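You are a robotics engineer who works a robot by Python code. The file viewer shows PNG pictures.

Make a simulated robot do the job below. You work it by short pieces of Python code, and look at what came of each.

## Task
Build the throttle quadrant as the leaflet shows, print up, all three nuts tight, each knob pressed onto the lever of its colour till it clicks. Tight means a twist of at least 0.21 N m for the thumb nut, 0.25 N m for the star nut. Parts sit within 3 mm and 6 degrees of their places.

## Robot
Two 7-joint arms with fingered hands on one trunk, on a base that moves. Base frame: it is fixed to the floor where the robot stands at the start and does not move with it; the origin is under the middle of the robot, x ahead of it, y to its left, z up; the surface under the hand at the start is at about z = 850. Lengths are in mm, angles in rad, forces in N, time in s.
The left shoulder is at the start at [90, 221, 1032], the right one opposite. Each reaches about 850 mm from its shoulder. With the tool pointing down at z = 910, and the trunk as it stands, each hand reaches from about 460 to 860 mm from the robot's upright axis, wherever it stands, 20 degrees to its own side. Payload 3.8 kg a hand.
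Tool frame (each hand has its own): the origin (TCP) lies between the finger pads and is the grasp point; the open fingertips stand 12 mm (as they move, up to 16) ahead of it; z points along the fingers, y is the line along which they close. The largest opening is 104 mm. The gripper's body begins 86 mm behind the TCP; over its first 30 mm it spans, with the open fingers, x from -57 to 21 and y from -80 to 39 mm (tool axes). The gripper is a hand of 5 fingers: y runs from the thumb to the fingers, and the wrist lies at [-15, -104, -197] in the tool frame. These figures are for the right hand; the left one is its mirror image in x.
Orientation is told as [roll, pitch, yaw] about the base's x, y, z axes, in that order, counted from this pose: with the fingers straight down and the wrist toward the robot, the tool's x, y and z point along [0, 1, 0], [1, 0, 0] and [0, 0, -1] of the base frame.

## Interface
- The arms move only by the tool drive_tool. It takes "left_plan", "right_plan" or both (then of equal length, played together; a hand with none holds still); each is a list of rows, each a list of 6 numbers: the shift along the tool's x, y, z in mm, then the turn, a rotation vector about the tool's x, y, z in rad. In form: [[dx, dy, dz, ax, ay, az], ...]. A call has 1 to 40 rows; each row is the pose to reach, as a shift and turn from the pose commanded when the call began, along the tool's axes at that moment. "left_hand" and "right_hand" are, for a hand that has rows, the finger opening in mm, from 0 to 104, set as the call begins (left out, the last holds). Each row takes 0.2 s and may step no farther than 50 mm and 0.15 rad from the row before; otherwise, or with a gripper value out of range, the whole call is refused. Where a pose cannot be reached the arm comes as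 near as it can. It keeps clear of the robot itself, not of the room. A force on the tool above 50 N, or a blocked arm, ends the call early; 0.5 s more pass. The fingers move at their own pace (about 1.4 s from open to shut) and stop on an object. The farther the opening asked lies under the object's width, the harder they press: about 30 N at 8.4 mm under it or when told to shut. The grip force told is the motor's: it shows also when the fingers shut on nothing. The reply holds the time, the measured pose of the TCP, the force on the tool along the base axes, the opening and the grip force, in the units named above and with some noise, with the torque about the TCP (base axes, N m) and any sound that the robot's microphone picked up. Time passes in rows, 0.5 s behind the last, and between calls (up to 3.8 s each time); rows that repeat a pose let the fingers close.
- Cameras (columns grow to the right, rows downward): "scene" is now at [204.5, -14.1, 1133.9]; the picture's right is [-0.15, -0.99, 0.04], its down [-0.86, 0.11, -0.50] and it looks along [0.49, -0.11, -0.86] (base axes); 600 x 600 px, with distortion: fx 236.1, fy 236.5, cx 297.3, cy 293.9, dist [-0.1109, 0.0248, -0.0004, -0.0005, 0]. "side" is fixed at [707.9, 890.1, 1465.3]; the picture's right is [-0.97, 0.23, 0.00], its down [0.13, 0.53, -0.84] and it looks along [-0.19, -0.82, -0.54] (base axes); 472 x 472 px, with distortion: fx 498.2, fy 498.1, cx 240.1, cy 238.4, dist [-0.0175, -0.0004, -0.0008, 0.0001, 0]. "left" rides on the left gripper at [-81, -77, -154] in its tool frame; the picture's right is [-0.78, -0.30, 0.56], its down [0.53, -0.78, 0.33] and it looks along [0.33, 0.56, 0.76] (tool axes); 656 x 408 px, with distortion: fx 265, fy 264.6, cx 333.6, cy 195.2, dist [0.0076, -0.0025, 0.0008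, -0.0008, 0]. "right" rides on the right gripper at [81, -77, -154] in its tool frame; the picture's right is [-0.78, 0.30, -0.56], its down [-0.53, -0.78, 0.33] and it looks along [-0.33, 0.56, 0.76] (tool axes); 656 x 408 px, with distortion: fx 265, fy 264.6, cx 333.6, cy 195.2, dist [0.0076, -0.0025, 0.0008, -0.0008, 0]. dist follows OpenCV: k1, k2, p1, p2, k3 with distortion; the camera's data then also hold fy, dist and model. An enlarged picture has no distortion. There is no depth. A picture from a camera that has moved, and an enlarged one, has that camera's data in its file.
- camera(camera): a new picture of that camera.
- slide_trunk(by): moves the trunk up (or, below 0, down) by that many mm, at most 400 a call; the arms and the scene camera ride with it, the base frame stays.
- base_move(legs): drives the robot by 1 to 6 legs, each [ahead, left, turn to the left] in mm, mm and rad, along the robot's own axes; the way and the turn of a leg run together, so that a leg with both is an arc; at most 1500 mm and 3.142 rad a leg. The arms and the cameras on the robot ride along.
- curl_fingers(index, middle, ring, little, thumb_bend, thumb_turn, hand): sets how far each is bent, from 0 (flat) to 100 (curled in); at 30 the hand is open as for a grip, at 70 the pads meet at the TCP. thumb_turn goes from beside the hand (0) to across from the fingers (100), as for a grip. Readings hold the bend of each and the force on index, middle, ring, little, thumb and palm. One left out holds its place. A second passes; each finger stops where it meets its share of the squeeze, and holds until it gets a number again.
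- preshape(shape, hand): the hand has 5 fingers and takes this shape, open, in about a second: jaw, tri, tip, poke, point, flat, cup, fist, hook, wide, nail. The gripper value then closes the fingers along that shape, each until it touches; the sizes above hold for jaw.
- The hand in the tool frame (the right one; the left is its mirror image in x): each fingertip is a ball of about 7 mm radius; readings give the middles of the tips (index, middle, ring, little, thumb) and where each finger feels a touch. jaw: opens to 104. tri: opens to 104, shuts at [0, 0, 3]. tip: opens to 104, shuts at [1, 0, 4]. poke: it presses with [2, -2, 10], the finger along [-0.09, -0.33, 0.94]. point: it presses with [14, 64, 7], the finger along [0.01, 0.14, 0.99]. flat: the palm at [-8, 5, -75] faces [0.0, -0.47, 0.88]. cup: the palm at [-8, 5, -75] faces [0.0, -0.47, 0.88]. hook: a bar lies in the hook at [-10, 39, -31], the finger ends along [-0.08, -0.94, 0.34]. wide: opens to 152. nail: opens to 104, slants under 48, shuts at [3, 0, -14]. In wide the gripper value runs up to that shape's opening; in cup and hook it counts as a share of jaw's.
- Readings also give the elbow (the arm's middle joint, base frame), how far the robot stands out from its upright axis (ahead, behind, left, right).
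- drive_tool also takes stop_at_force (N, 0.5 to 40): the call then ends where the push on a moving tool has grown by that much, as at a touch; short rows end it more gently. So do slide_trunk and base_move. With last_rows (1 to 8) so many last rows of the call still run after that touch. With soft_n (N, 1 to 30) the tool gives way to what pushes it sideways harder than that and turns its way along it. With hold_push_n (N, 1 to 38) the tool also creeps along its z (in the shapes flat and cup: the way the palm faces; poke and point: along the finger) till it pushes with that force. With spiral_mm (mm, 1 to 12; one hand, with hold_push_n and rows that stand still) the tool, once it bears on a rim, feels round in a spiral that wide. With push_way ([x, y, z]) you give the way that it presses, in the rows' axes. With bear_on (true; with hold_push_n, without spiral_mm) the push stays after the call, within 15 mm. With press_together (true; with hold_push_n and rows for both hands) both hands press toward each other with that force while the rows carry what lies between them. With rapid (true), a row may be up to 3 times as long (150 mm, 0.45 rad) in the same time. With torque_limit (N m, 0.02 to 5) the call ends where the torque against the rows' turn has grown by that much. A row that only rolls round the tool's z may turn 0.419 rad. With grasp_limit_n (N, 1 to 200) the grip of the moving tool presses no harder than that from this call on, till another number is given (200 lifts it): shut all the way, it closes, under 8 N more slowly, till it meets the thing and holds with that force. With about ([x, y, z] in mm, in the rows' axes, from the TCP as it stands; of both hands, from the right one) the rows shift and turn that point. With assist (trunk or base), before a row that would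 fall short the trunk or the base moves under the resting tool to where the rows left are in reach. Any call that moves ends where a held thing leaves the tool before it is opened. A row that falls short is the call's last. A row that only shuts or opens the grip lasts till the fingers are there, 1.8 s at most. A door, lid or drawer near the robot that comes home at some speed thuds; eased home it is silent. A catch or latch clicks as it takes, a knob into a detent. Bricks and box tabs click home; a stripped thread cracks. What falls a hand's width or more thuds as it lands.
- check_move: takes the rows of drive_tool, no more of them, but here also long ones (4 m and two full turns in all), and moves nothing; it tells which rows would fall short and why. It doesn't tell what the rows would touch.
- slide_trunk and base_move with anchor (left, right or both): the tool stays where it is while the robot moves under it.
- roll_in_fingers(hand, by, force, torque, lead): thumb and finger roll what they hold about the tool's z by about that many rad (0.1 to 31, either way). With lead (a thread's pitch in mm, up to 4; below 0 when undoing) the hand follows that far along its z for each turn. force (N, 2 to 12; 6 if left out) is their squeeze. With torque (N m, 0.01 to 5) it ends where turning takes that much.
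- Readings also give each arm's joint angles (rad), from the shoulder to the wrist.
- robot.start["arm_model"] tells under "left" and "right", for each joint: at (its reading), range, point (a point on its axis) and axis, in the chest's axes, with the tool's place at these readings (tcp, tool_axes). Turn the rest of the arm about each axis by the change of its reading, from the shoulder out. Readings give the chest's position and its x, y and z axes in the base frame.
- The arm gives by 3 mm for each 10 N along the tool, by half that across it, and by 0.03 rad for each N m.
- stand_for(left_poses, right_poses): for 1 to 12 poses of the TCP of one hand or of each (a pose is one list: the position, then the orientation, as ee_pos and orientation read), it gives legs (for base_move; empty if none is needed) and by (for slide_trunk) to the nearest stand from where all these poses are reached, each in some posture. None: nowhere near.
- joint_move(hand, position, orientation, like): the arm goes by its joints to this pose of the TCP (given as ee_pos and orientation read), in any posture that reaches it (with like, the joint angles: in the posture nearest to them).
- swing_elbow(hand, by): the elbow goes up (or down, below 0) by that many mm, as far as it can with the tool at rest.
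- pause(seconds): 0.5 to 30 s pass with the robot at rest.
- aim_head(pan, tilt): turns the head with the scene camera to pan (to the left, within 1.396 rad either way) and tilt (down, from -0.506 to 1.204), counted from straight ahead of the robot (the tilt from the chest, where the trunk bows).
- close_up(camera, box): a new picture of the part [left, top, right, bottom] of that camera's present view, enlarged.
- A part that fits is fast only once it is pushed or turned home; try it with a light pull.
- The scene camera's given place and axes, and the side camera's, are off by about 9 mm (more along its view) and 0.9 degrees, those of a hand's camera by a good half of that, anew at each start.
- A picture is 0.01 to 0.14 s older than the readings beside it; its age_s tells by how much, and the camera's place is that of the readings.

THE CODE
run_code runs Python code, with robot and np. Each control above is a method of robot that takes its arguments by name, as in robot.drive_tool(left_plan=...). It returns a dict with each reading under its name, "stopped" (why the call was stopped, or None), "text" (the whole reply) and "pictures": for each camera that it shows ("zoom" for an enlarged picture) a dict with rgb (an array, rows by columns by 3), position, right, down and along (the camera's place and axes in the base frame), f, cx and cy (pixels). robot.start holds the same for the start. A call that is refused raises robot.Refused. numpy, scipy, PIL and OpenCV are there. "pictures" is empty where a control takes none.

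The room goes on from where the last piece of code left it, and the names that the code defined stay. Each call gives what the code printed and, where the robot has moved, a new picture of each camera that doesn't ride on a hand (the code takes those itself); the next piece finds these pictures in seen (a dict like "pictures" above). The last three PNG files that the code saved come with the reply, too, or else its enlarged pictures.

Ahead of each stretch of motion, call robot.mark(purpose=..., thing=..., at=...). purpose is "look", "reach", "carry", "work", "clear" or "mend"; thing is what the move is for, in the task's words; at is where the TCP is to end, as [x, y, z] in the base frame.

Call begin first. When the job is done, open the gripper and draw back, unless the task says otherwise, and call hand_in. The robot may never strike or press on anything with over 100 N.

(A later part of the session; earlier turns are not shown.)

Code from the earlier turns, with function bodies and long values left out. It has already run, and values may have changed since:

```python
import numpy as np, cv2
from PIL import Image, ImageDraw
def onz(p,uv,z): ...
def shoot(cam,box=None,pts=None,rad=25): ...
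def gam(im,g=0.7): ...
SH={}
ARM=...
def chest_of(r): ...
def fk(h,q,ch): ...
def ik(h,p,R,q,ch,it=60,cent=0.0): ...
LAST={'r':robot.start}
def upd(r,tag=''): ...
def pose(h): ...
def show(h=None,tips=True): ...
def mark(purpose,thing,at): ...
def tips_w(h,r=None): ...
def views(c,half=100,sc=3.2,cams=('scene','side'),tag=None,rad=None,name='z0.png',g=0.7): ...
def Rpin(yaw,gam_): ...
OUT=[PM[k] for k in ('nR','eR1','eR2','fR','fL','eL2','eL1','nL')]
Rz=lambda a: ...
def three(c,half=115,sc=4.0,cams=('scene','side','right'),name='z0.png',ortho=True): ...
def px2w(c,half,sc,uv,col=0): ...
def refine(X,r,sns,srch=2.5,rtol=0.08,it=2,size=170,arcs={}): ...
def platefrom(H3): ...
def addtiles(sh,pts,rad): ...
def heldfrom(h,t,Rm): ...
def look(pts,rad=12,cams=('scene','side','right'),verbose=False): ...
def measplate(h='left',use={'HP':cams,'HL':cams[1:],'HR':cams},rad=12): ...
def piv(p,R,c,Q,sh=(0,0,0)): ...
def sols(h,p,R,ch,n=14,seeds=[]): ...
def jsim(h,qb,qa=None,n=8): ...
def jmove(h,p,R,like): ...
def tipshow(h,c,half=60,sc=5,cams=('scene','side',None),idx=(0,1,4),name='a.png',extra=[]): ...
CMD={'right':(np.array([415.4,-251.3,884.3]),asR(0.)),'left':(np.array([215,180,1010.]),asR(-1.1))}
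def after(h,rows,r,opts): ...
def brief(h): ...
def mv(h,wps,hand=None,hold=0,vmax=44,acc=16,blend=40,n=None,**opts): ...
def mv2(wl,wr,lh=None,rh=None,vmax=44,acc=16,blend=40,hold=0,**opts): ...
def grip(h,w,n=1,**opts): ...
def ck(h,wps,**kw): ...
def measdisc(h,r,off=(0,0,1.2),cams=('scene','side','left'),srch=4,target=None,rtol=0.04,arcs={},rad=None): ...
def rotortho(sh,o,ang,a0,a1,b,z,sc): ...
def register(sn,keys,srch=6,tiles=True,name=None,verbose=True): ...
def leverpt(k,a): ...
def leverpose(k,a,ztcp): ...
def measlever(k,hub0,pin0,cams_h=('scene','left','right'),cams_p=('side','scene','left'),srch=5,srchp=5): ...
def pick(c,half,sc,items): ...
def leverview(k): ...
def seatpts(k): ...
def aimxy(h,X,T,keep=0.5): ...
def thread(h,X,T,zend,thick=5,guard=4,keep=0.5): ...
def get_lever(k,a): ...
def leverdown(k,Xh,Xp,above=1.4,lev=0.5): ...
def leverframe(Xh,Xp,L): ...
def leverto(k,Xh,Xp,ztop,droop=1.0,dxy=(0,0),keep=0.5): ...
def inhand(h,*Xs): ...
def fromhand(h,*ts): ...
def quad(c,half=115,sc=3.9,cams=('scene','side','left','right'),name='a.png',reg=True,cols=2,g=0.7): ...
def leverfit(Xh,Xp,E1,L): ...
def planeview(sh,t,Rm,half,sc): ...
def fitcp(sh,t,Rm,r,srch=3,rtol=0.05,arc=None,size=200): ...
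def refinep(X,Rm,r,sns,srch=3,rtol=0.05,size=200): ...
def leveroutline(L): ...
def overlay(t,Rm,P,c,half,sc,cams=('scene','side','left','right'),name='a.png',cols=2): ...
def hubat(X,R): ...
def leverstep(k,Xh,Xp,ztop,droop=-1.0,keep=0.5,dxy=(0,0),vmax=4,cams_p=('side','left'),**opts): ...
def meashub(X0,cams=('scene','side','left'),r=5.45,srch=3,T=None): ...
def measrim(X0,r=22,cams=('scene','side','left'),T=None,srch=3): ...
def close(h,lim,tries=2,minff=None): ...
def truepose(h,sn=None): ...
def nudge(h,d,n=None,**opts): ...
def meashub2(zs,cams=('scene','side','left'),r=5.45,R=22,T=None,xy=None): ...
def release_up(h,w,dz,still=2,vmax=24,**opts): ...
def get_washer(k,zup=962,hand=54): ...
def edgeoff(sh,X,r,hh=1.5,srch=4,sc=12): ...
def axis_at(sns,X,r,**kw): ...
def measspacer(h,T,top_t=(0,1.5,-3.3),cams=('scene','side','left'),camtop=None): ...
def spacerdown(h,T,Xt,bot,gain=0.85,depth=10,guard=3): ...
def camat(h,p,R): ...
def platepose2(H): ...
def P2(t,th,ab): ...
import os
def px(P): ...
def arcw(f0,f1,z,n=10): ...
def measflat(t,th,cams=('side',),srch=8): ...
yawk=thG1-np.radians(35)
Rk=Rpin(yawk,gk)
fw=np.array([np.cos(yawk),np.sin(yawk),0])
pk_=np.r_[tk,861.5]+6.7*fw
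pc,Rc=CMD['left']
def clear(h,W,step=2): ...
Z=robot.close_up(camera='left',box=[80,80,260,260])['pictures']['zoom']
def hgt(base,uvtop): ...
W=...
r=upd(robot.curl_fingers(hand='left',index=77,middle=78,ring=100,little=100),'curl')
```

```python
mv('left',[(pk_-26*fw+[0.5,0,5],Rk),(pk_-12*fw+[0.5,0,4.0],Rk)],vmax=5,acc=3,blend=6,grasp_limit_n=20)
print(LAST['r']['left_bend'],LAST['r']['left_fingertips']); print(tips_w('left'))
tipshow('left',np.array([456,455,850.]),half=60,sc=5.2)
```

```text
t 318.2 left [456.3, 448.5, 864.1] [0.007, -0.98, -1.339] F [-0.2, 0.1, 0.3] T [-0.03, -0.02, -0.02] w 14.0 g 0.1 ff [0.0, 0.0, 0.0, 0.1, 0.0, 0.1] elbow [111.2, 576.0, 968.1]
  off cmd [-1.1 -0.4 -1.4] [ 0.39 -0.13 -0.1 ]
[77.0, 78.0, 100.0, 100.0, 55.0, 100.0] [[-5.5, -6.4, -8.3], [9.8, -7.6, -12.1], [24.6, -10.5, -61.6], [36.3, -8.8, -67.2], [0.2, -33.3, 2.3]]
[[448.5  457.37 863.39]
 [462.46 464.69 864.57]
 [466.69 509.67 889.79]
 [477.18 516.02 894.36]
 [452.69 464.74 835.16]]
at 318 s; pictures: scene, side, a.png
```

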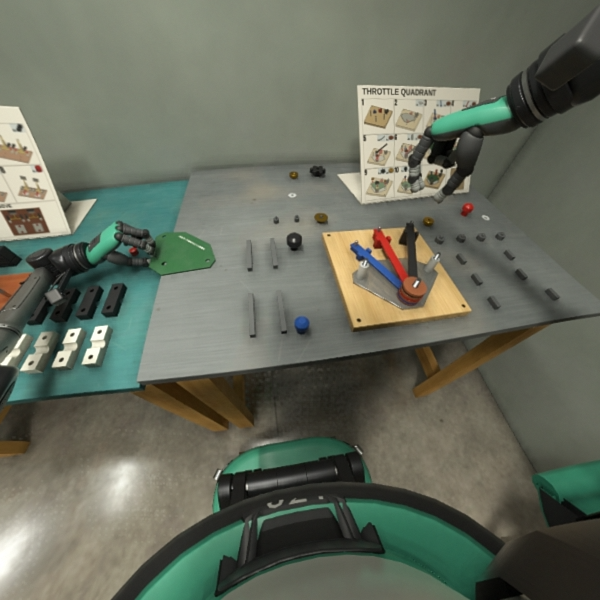

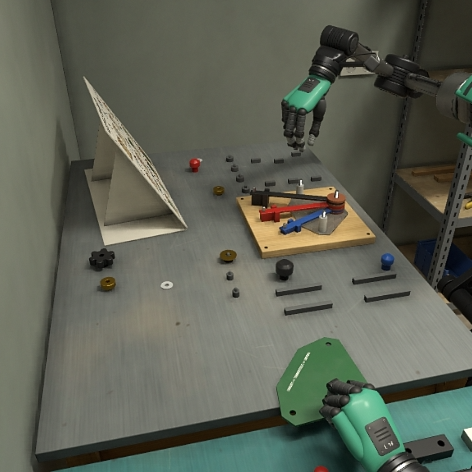

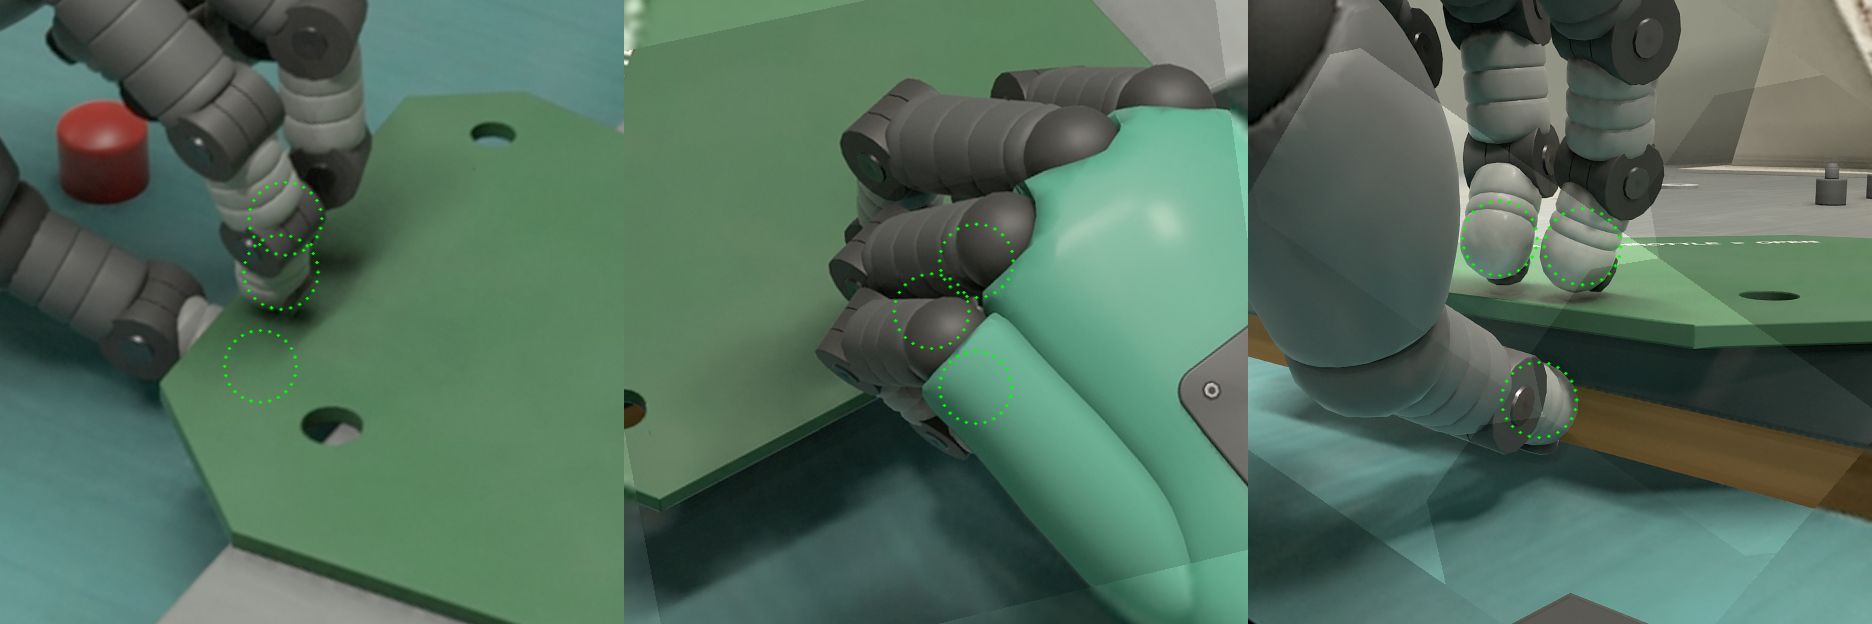

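```python
mv('left',[(pk_+2*fw+[0.8,0,3.4],Rk)],vmax=4,acc=3)
print(tips_w('left'))
r=upd(robot.curl_fingers(hand='left',thumb_bend=90),'curl'); show('left'); print(r['left_bend'],r.get('left_touch')); print(tips_w('left'))
tipshow('left',np.array([458,450,850.]),half=60,sc=5.2)
```

```text
t 319.8 left [461.3, 434.4, 864.2] [0.008, -0.981, -1.337] F [-0.4, 0.1, 0.7] T [0.02, -0.01, 0.0] w 13.8 g 0.2 ff [0.7, 0.1, 0.0, 0.1, 0.2, 0.1] elbow [113.9, 571.9, 964.9]
  off cmd [ 0.3 -0.9 -0.7] [ 0.34 -0.18  0.06]
[[454.1  444.89 862.4 ]
 [467.41 450.61 864.66]
 [471.5  495.62 889.84]
 [481.96 502.01 894.42]
 [457.66 450.61 835.25]]
t 320.8 stopped: None base [-147.7, 200.2, -0.0] chest [-125.0, 198.5, 1124.3]
  left [460.6, 433.8, 866.2] [-0.002, -0.991, -1.335] F [-1.0, 0.3, 1.7] T [-0.28, -0.11, -0.04] w 2.0 g 18.8 fingers
   ff [9.4, 9.8, 0.0, 0.0, 18.0, 0.0] tips [[-4.5, -3.7, -3.8], [10.6, -5.8, -11.9], [24.6, -10.5, -61.6], [36.3, -8.8, -67.2], [-1.5, -18.8, 2.5]] 
   q [0.993, 0.592, -0.517, 0.653, 2.424, -1.546, -1.752] elbow [112.7, 570.9, 968.0]
  > left_mean force: [-0.22, 0.71, 1.23]
  > left_touch: [[-6.8, -5.0, 2.9], [6.8, -11.5, -6.5], -, -, [-0.6, -20.8, -15.5]]
  > right_mean force: [0.1, 0.09, -0.17]
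[75.0, 77.0, 100.0, 100.0, 58.0, 100.0] [[-6.8, -5.0, 2.9], [6.8, -11.5, -6.5], None, None, [-0.6, -20.8, -15.5]]
[[455.01 437.82 865.19]
 [467.87 449.03 867.86]
 [471.27 495.24 891.14]
 [481.78 501.6  895.61]
 [457.22 441.43 849.1 ]]
at 321 s; pictures: scene, side, a.png
```

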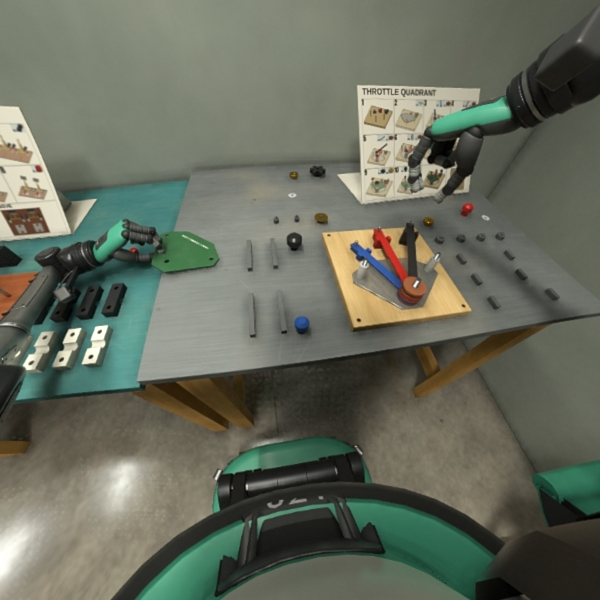

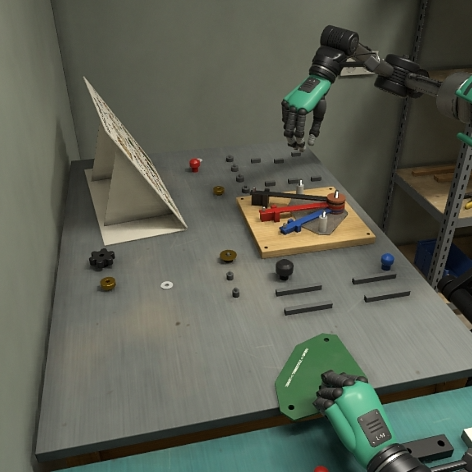

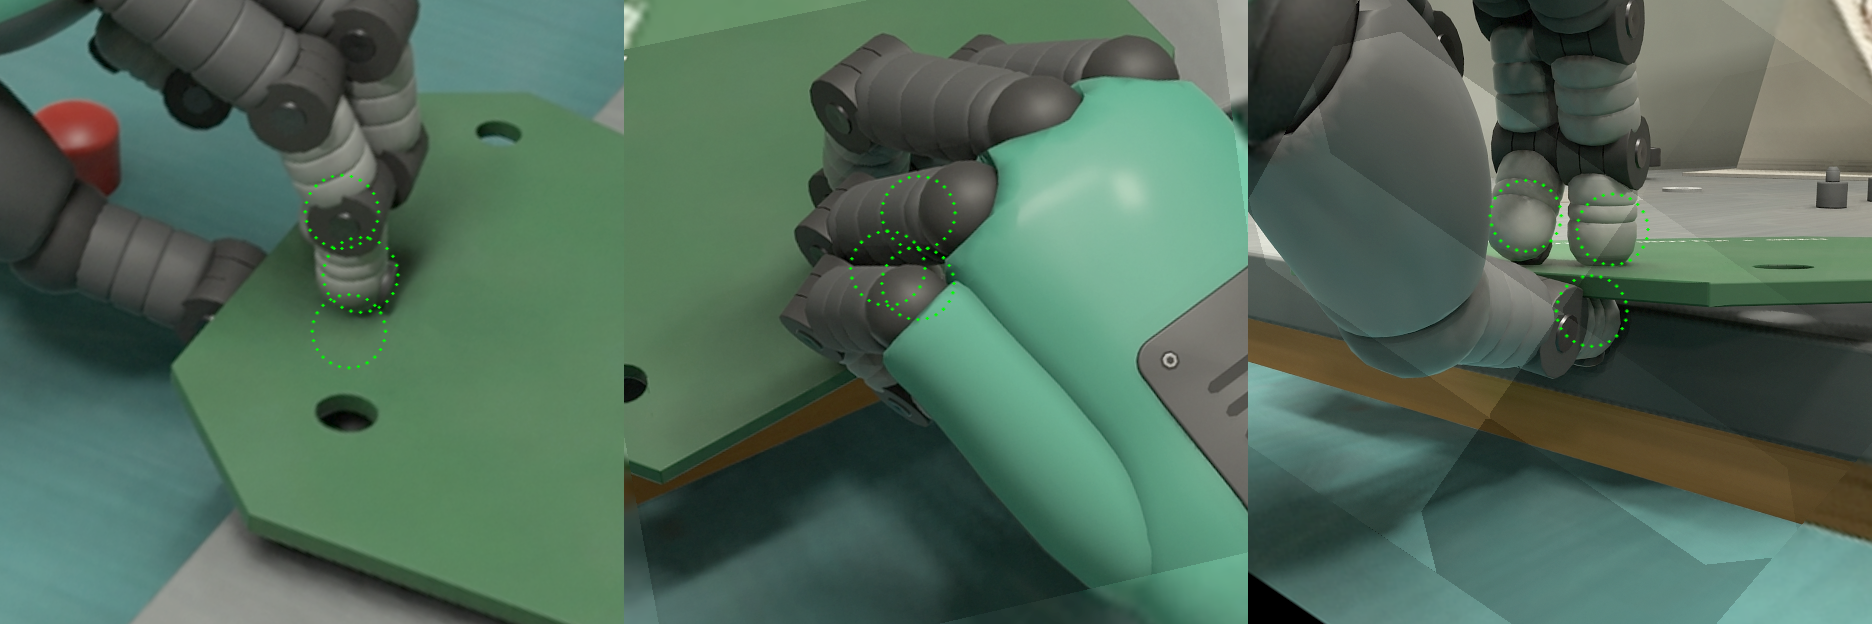

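```python
CMD['left']=pose('left'); pc,Rc=CMD['left']
mark('carry','green plate',[262,-30,915])
mv('left',[(pc+[0,0,22],Rc)],vmax=5,acc=3)
r=LAST['r']; print(r['left_bend'],r['left_fingertips'],r.get('left_touch'))
views(np.array([458,420,870.]),half=110,sc=2.8,cams=('scene','side','left'),name='a.png');
```

```text
t 322.5 left [460.2, 435.1, 884.2] [-0.001, -0.982, -1.331] F [-0.4, -0.5, -0.3] T [-0.07, -0.02, -0.01] w 0.0 g 11.7 ff [4.7, 6.2, 0.0, 0.0, 11.9, 0.0] elbow [105.4, 581.3, 962.9]
  off cmd [-0.4  1.3 -4. ] [0.51 0.09 0.28]
[75.0, 77.0, 100.0, 100.0, 60.0, 100.0] [[-4.4, -3.7, -4.1], [10.3, -4.8, -10.1], [24.6, -10.5, -61.6], [36.3, -8.8, -67.2], [-2.4, -16.0, 0.8]] [[-5.3, -8.2, -1.2], [6.2, -10.8, -5.1], None, None, [-2.4, -14.8, -7.1]]
at 323 s; pictures: scene, side, a.png
```

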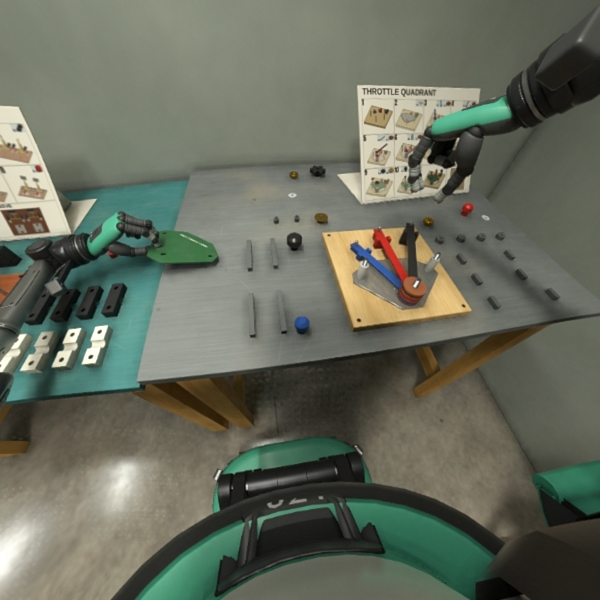

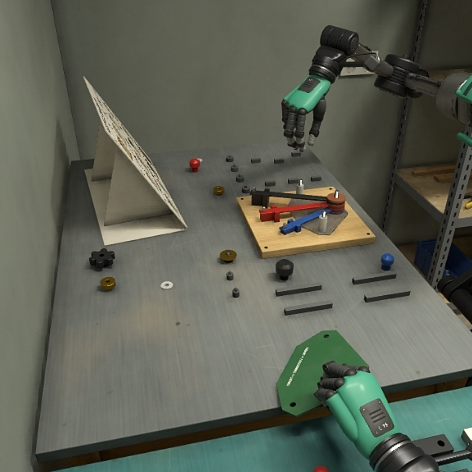

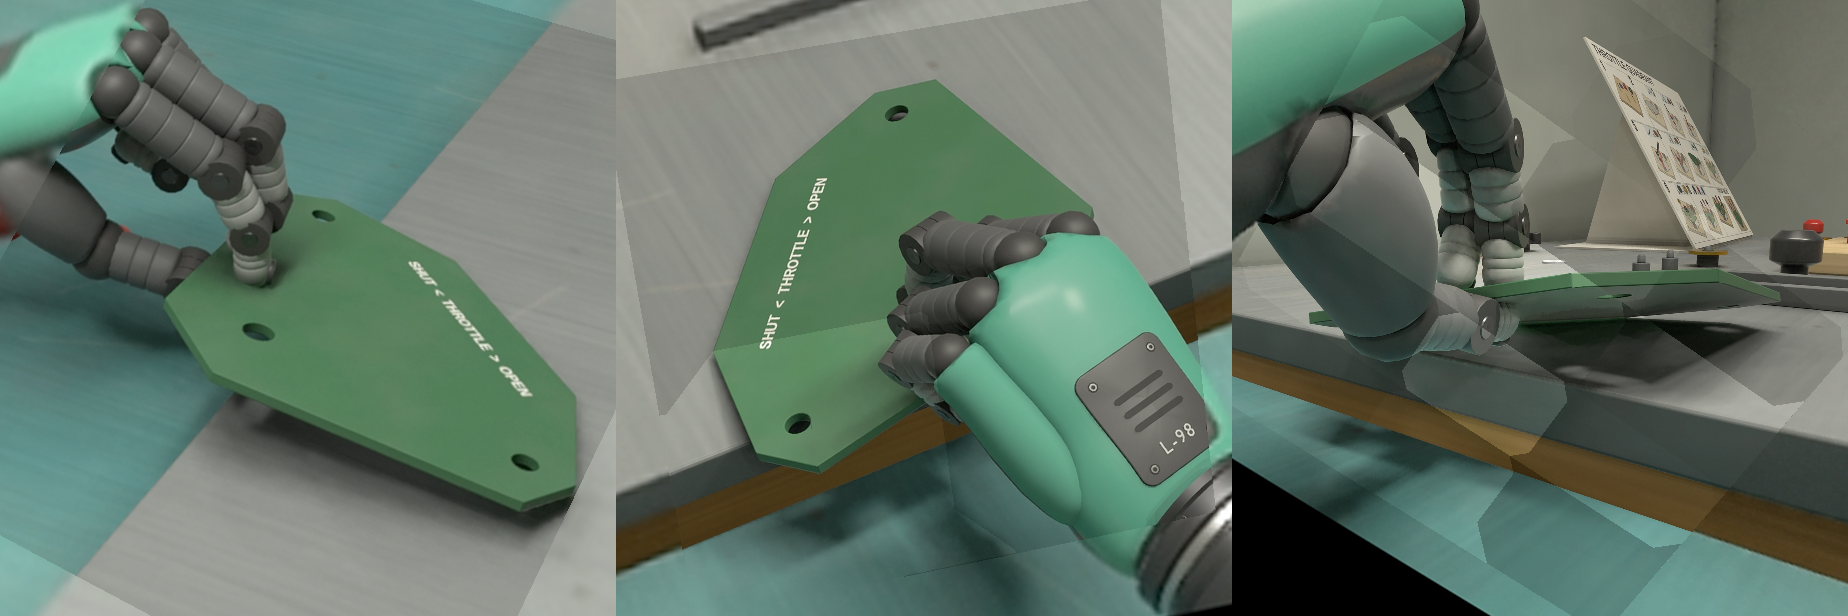

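```python
pc,Rc=CMD['left']
mv('left',[(pc+[0,0,27],Rpin(yawk,np.radians(23)))],vmax=10,acc=4)
r=LAST['r']; print(r['left_bend'],r['left_fingertips'],r.get('left_touch'))
views(np.array([458,410,895.]),half=110,sc=2.8,cams=('scene','side','left'),name='a.png');
```

```text
t 324.7 left [461.0, 434.8, 911.9] [-0.002, -1.155, -1.329] F [0.5, -0.3, -2.1] T [0.1, -0.03, 0.01] w 0.0 g 11.3 ff [5.4, 5.0, 0.0, 0.0, 12.0, 0.0] elbow [108.2, 571.2, 955.9]
  off cmd [ 0.4  1.  -3.3] [0.79 0.24 0.03]
[75.0, 77.0, 100.0, 100.0, 60.0, 100.0] [[-4.4, -3.3, -4.3], [10.4, -4.6, -9.0], [24.6, -10.5, -61.6], [36.3, -8.8, -67.2], [-3.1, -16.8, 2.3]] [[-4.9, -7.9, -3.7], [5.8, -11.5, -5.2], None, None, [-2.5, -13.3, 2.5]]
at 325 s; pictures: scene, side, a.png
```

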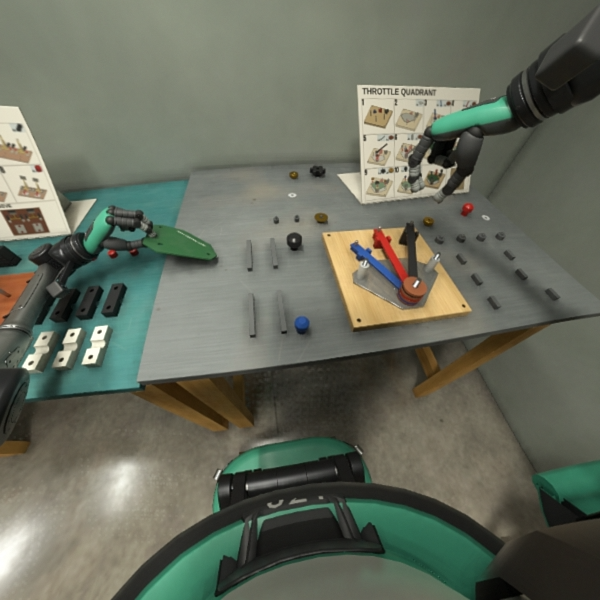

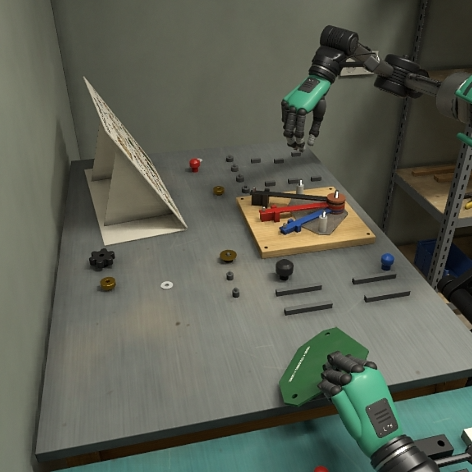

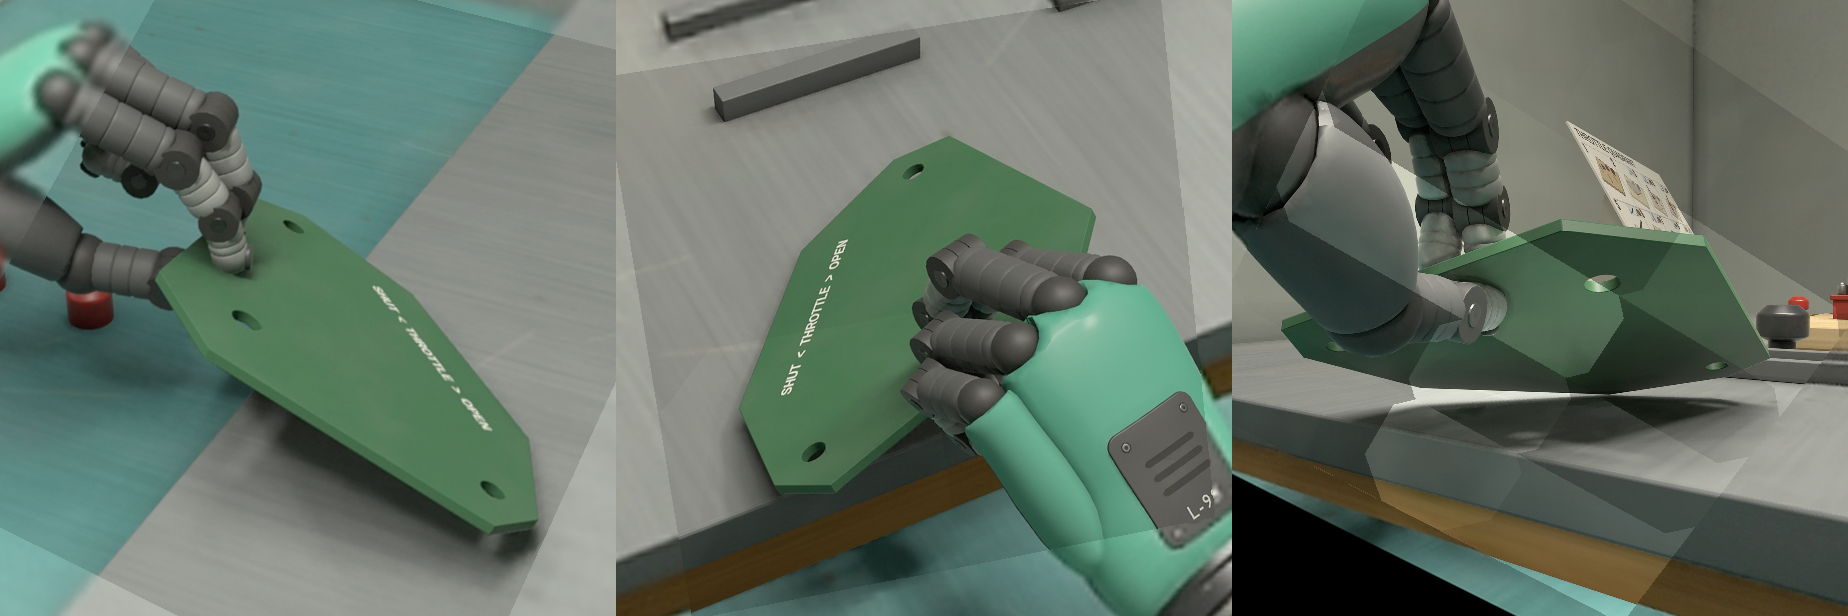

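```python
c=np.array([458,410,895.])
G={}
for k,a,b in [('HP',(246,320),None),('HL',(293,226),(815,452)),('HR',(492,490),(913,172))]:
    if b: X,e=pick(c,110,2.8,[('tmpscene',a),('tmpside',b)]); G[k]=X; print(k,X,e)
X,e=pick(c,110,2.8,[('tmpscene',(246,320)),('tmpleft',(1602,278))]); G['HP']=X; print(X,e)
t_,R_=platefrom(G); H=heldfrom('left',t_,R_); print(H)
```

```text
HL [518.18 445.51 885.88] [0.32 0.32]
HR [418.52 323.82 872.32] [0.03 0.03]
[428.06 418.98 905.44] [0.26 0.26]
plate [425.57 418.6  906.12] [  5.24  26.25 -37.46] res [2.61 1.84 1.02]
{'t': array([-38.26,  -2.36,   9.04]), 'R': array([[ 0.56,  0.8 ,  0.2 ],
       [-0.12, -0.16,  0.98],
       [ 0.82, -0.58,  0.01]])}
at 325 s; pictures: none, as the robot has not moved
```

```python
r=upd(robot.curl_fingers(hand='left',index=80,middle=79,thumb_bend=90),'curl'); show('left'); print(r['left_bend'])
views(np.array([458,410,895.]),half=110,sc=2.8,cams=('scene','side','left'),name='a.png');
```

```text
t 325.5 stopped: None base [-147.7, 200.2, -0.0] chest [-124.6, 198.6, 1124.2]
  left [461.1, 434.8, 912.1] [-0.002, -1.155, -1.329] F [-0.2, -0.1, -1.8] T [0.05, 0.04, -0.04] w 4.2 g 7.1 fingers
   ff [1.7, 4.6, 0.0, 0.0, 7.6, 0.1] tips [[-4.7, -4.4, -4.9], [9.7, -9.5, -16.5], [24.6, -10.5, -61.6], [36.3, -8.8, -67.2], [-2.6, -20.8, 6.0]] 
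   q [0.946, 0.569, -0.36, 0.723, 2.459, -1.569, -1.686] elbow [109.4, 570.8, 955.2]
  > left_mean force: [0.08, -0.02, -1.79]
  > left_touch: [[-7.8, -10.7, -5.2], [4.5, -16.6, -11.4], -, -, [-1.8, -16.7, 2.0]]
  > right_mean force: [0.26, -0.2, -0.1]
[76.0, 80.0, 100.0, 100.0, 70.0, 100.0]
at 326 s; pictures: scene, side, a.png
```

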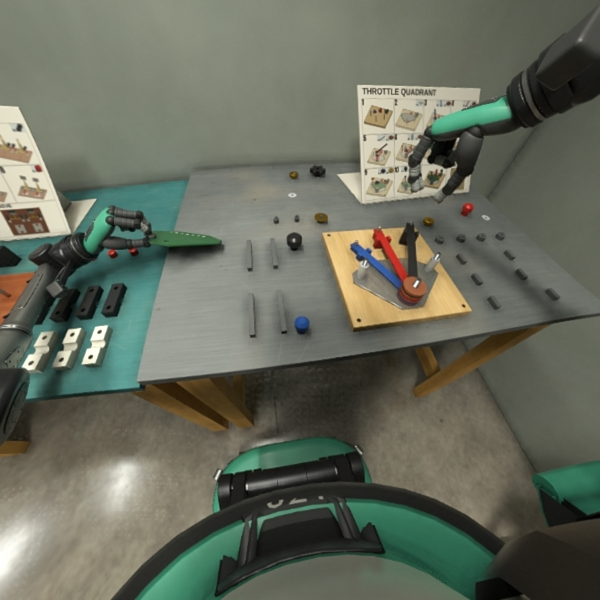

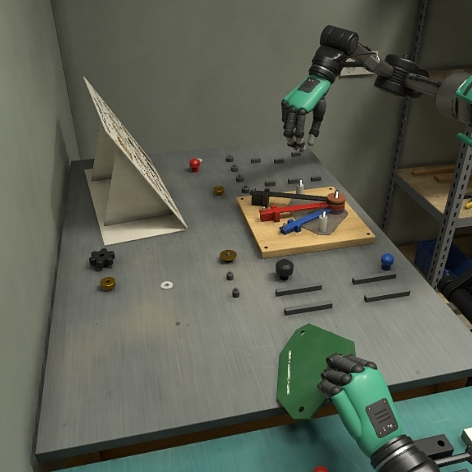

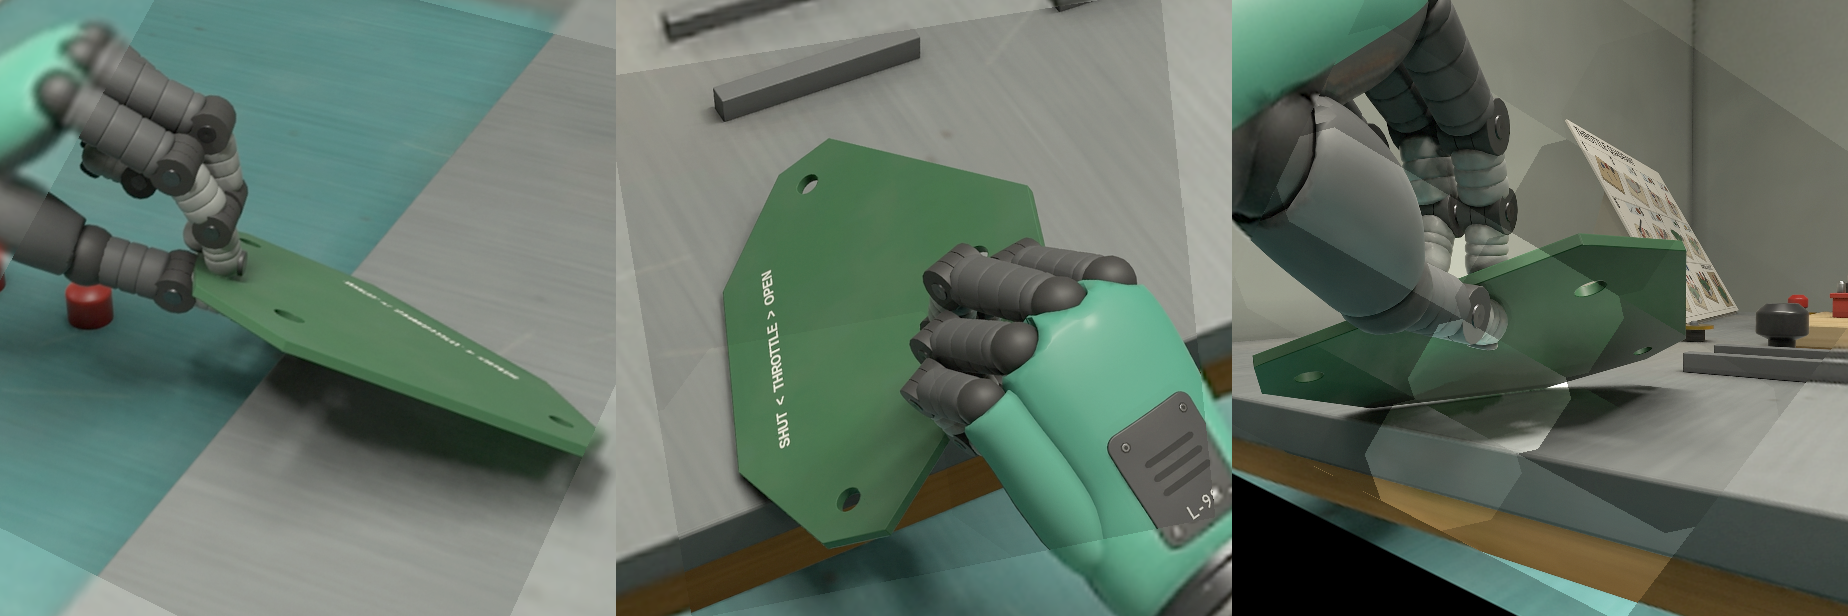

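```python
c=np.array([458,410,895.])
G={}
for k,its in [('HP',[('tmpscene',(289,316)),('tmpleft',(1590,285))]),('HL',[('tmpside',(848,499)),('tmpscene',(251,242))]),('HR',[('tmpscene',(561,421)),('tmpside',(808,184))])]:
    X,e=pick(c,110,2.8,its); G[k]=X; print(k,X,e)
t_,R_=platefrom(G); H=heldfrom('left',t_,R_); print(H)
r=LAST['r']
for nm,k in (('index',0),('middle',1),('thumb',4)):
    a=H['R'].T@(np.array(r['left_fingertips'][k])-H['t']); b=H['R'].T@(np.array(r['left_touch'][k])-H['t'])
    print(nm,'tip',a.round(1),'touch',b.round(1),'inside edge',((b[0]+25.6)*0.706-(b[1]-22)*0.708).round(1))
print('corners z',[(t_+R_@np.r_[a,-4]).round(1) for a in OUT])
views(np.array([462,442,900.]),half=40,sc=7.5,cams=('scene','side','left'),name='a.png');
```

```text
HP [438.85 407.89 903.41] [0.46 0.46]
HL [513.94 462.12 876.3 ] [0.3 0.3]
HR [459.44 314.02 875.25] [0.03 0.03]
plate [436.65 407.36 904.41] [  0.24  28.1  -20.41] res [2.47 1.66 0.89]
{'t': array([-30.26,   1.36,  22.18]), 'R': array([[ 0.73,  0.56,  0.39],
       [-0.23, -0.33,  0.92],
       [ 0.64, -0.76, -0.11]])}
index tip [ 2.6 36.8  7.6] touch [ 1.6 37.4  0.7] inside edge 8.3
middle tip [ 6.8 55.4  9.8] touch [ 7.9 50.9  0.7] inside edge 3.2
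thumb tip [14.9 35.1 -7.8] touch [12.  37.3 -3.3] inside edge 15.7
corners z [array([406. , 395.3, 912.9]), array([442.1, 301.4, 877. ]), array([463.8, 299.5, 865.8]), array([504.9, 334. , 851.8]), array([536.5, 418.3, 852.2]), array([528. , 471.1, 866.5]), array([510.4, 483.9, 877.7]), array([421.4, 436.5, 913. ])]
at 326 s; pictures: a.png
```

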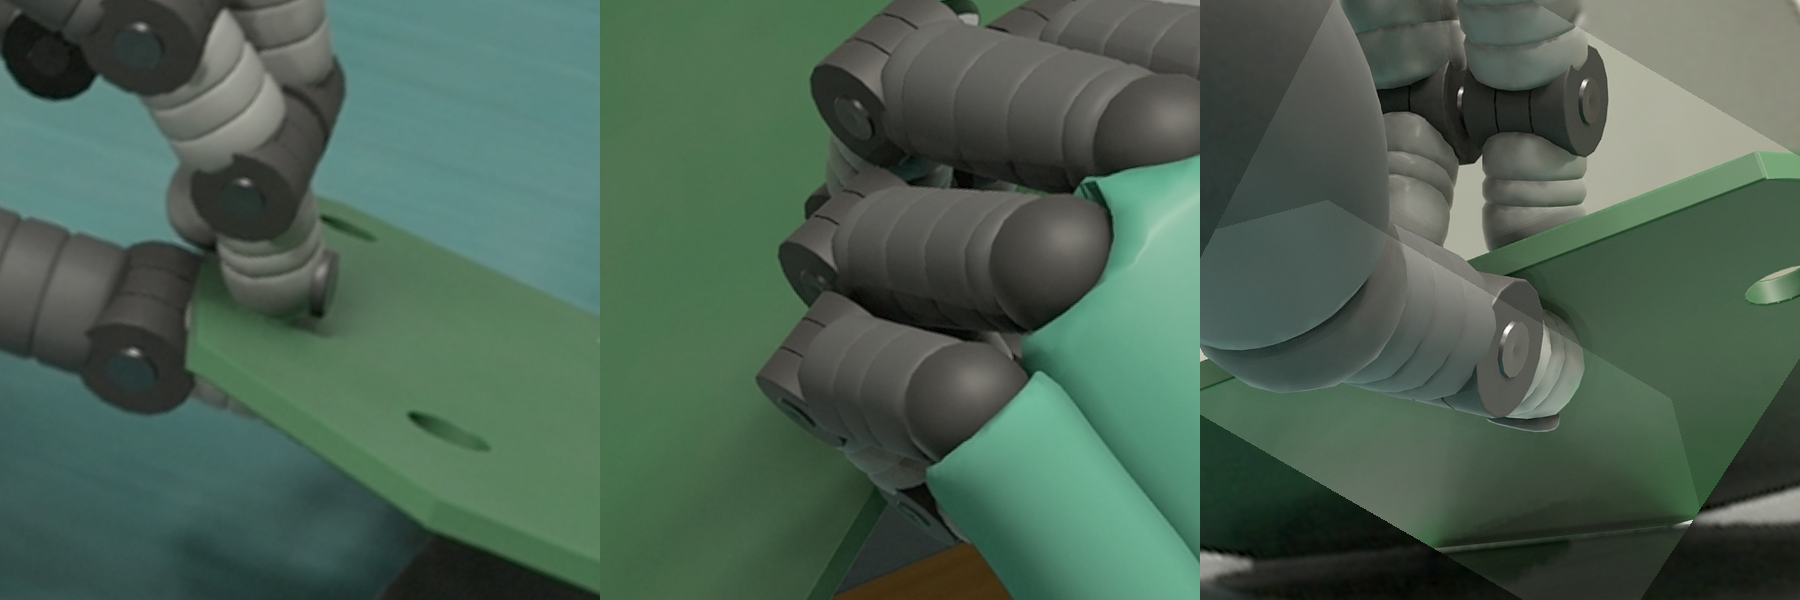

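```python
ch=chest_of(LAST['r']); q0=np.array(LAST['r']['left_joint angles'])
for yw in (-96,-90,-85,-76,-70,-65,-60,-55):
    q,e,P,mg=ik('left',np.array([458,440,864.]),Rpin(np.radians(yw),np.radians(34)),q0.copy(),ch,it=60,cent=0.003)
    x,T,P,A=fk('left',q,ch); print(yw,'err %.1f mg %.2f'%(e,mg),q.round(2),'wrist',P[5].round(),'axis6',np.array(A[5]).round(2),'elbow',P[3].round())
pc,Rc=pose('left')
for yw in (-96,-90,-85): ck('left',[(np.array([455,448,865.]),Rpin(np.radians(yw),np.radians(34)))])
```

```text
-96 err 272.3 mg 0.02 [ 0.88  1.31 -1.02  1.89  2.85 -1.2  -1.62] wrist [278. 554. 976.] axis6 [ 0.17 -0.12  0.98] elbow [ -10.  696. 1052.]
-90 err 344.1 mg 0.00 [ 1.52 -0.09 -1.52  0.03  2.86 -2.01 -2.09] wrist [516. 350. 981.] axis6 [ 0.19 -0.23  0.96] elbow [ 195.  363. 1055.]
-85 err 19.4 mg 0.00 [ 1.34  0.4  -0.44  0.03  2.1  -1.91 -1.93] wrist [447. 655. 901.] axis6 [0.33 0.07 0.94] elbow [ 177.  521. 1034.]
-76 err 0.0 mg 0.44 [ 0.94  0.56 -0.35  0.69  2.27 -1.57 -1.71] wrist [419. 659. 888.] axis6 [0.12 0.08 0.99] elbow [110. 567. 956.]
-70 err 0.0 mg 0.58 [ 0.79  0.61 -0.27  0.91  2.29 -1.4  -1.65] wrist [396. 654. 888.] axis6 [0.06 0.08 1.  ] elbow [ 79. 580. 934.]
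-65 err 0.0 mg 0.57 [ 0.68  0.63 -0.22  1.06  2.29 -1.27 -1.62] wrist [378. 647. 888.] axis6 [0.02 0.07 1.  ] elbow [ 56. 586. 922.]
-60 err 0.0 mg 0.57 [ 0.58  0.65 -0.18  1.19  2.29 -1.14 -1.6 ] wrist [360. 640. 888.] axis6 [-0.    0.06  1.  ] elbow [ 35. 591. 912.]
-55 err 0.0 mg 0.58 [ 0.5   0.66 -0.14  1.3   2.29 -1.01 -1.58] wrist [343. 630. 888.] axis6 [-0.02  0.05  1.  ] elbow [ 16. 594. 905.]
6 rows: left hand would fall short: row 3, 4, 5, 6 (row 3: the arm is stretched; short by 11.0 mm and 0.07 rad; the last pose is in reach with the trunk moved by -150.0 mm; with assist the robot looks for a place from which the rows are in reach)
5 rows: left hand would fall short: row 3, 4, 5 (row 3: the arm is stretched; short by 14.0 mm and 0.07 rad; the last pose is in reach with the trunk moved by -150.0 mm; with assist the robot looks for a place from which the rows are in reach)
5 rows: left hand would fall short: row 4, 5 (row 4: the arm is stretched; short by 14.0 mm and 0.052 rad; the last pose is in reach with the trunk moved by -100.0 mm; with assist the robot looks for a place from which the rows are in reach)
at 326 s; pictures: scene, side
```

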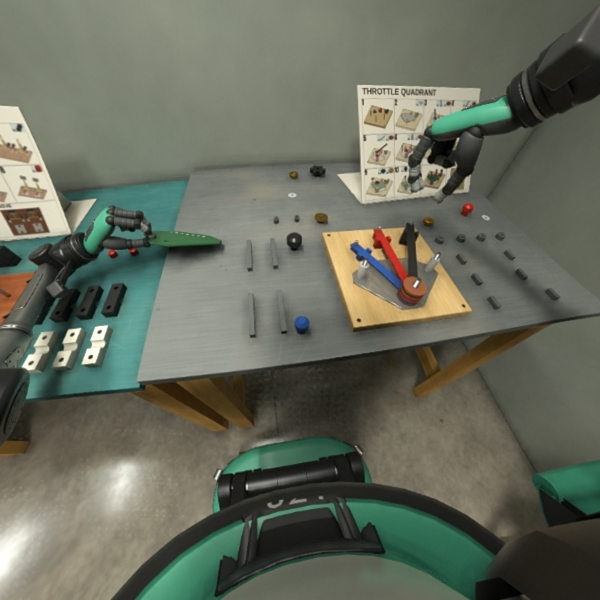

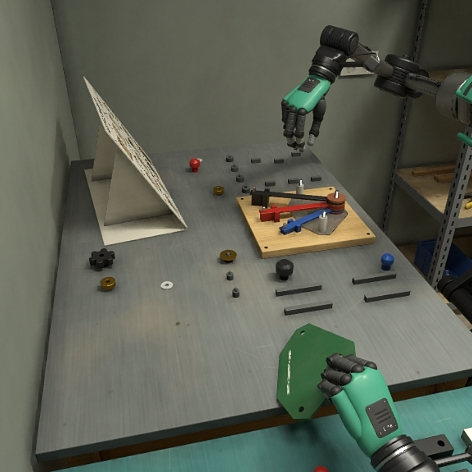

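```python
x,T,P,A=fk('left',q0,ch); print([np.round(p) for p in P],x.round(1))
wr=np.array(P[5]); a6=np.array(A[5])
sh=SH['tscene']=shoot('scene',pts=[wr],rad=130); im,topx,_=sh.facing(wr,130,4); im=gam(im).copy()
for d in range(-60,61,10):
    u=topx(wr+d*a6); cv2.circle(im,(int(u[0]),int(u[1])),3,(0,255,0) if d else (255,0,0),-1); cv2.putText(im,str(d),(int(u[0])+6,int(u[1])+4),0,0.4,(255,255,0),1)
Image.fromarray(im).save('a.png')
# right wrist seen by the side camera, for the drum's shape
qr_=np.array(LAST['r']['right_joint angles']); x,T,P,A=fk('right',qr_,ch); wr2=np.array(P[5]); a62=np.array(A[5]); print(wr2,a62)
sh=shoot('scene',pts=[wr2],rad=90)
try:
    im,topx,_=sh.facing(wr2,100,4); im=gam(im).copy()
    for d in range(-60,61,10):
        u=topx(wr2+d*a62); cv2.circle(im,(int(u[0]),int(u[1])),3,(0,255,0) if d else (255,0,0),-1); cv2.putText(im,str(d),(int(u[0])+6,int(u[1])+4),0,0.4,(255,255,0),1)
    Image.fromarray(im).save('b.png')
except Exception as e: print(e)
```

```text
[array([ -86.,  351., 1117.]), array([ -86.,  420., 1117.]), array([ -34.,  467., 1065.]), array([110., 568., 956.]), array([205., 607., 921.]), array([422., 654., 896.]), array([435., 602., 909.])] [460.1 433.8 912.1]
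[ 246.5  -135.19 1247.74] [ 0.6  -0.79  0.11]
at 326 s; pictures: a.png, b.png
```

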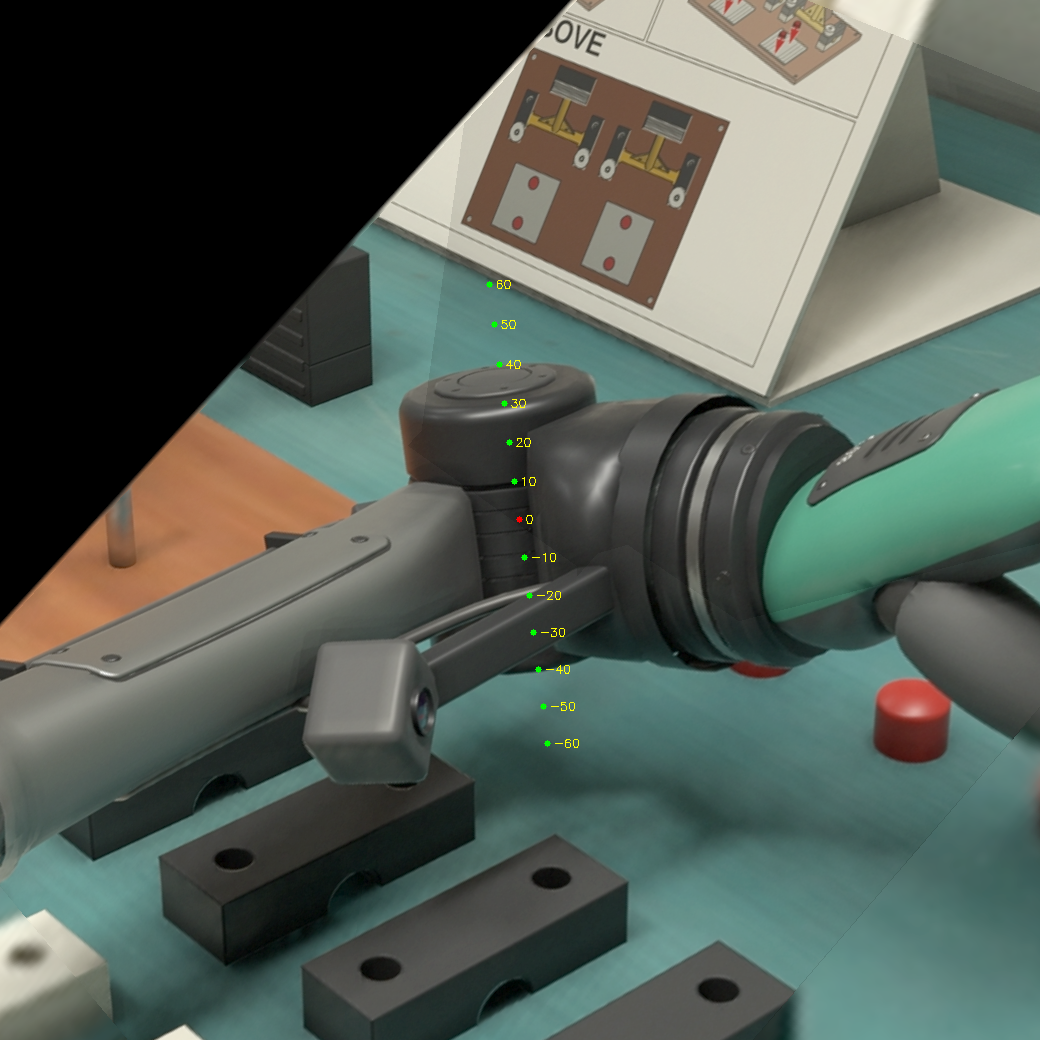

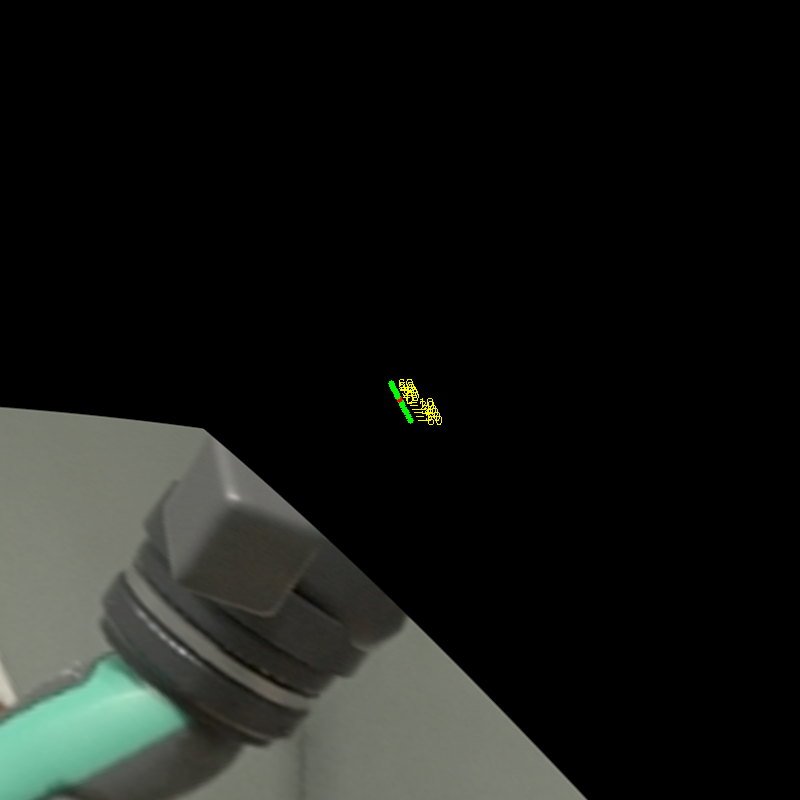

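```python
CMD['left']=pose('left'); pc,Rc=CMD['left']
tgt=np.array([451,443.5,867.5]); mark('mend','green plate',tgt)
Rl_=Rpin(np.radians(-78),np.radians(33.5))
ck('left',[(tgt,Rl_)],vmax=7,acc=3)
mv('left',[(tgt,Rl_)],vmax=7,acc=3)
r=LAST['r']; print(r['left_bend'],r['left_fingertips'],r.get('left_touch'))
views(np.array([468,415,860.]),half=120,sc=2.6,cams=('scene','side','left'),name='a.png');
```

```text
11 rows: every row is in reach
t 328.2 left [450.0, 442.4, 866.7] [-0.004, -0.992, -1.352] F [0.5, -0.4, -0.5] T [-0.08, -0.03, 0.02] w 6.7 g 8.8 ff [5.0, 3.4, 0.0, 0.0, 9.0, 0.1] elbow [109.1, 573.2, 959.8]
  off cmd [-1.  -1.1 -0.8] [-0.36  0.05  0.34]
[76.0, 79.0, 100.0, 100.0, 70.0, 100.0] [[-6.1, -4.2, -6.1], [10.1, -7.5, -12.8], [24.6, -10.5, -61.6], [36.3, -8.8, -67.2], [-1.7, -21.2, 6.4]] [[-10.2, -8.0, 2.1], [5.5, -14.1, -8.6], None, None, [-2.7, -19.8, -9.1]]
at 328 s; pictures: scene, side, a.png
```

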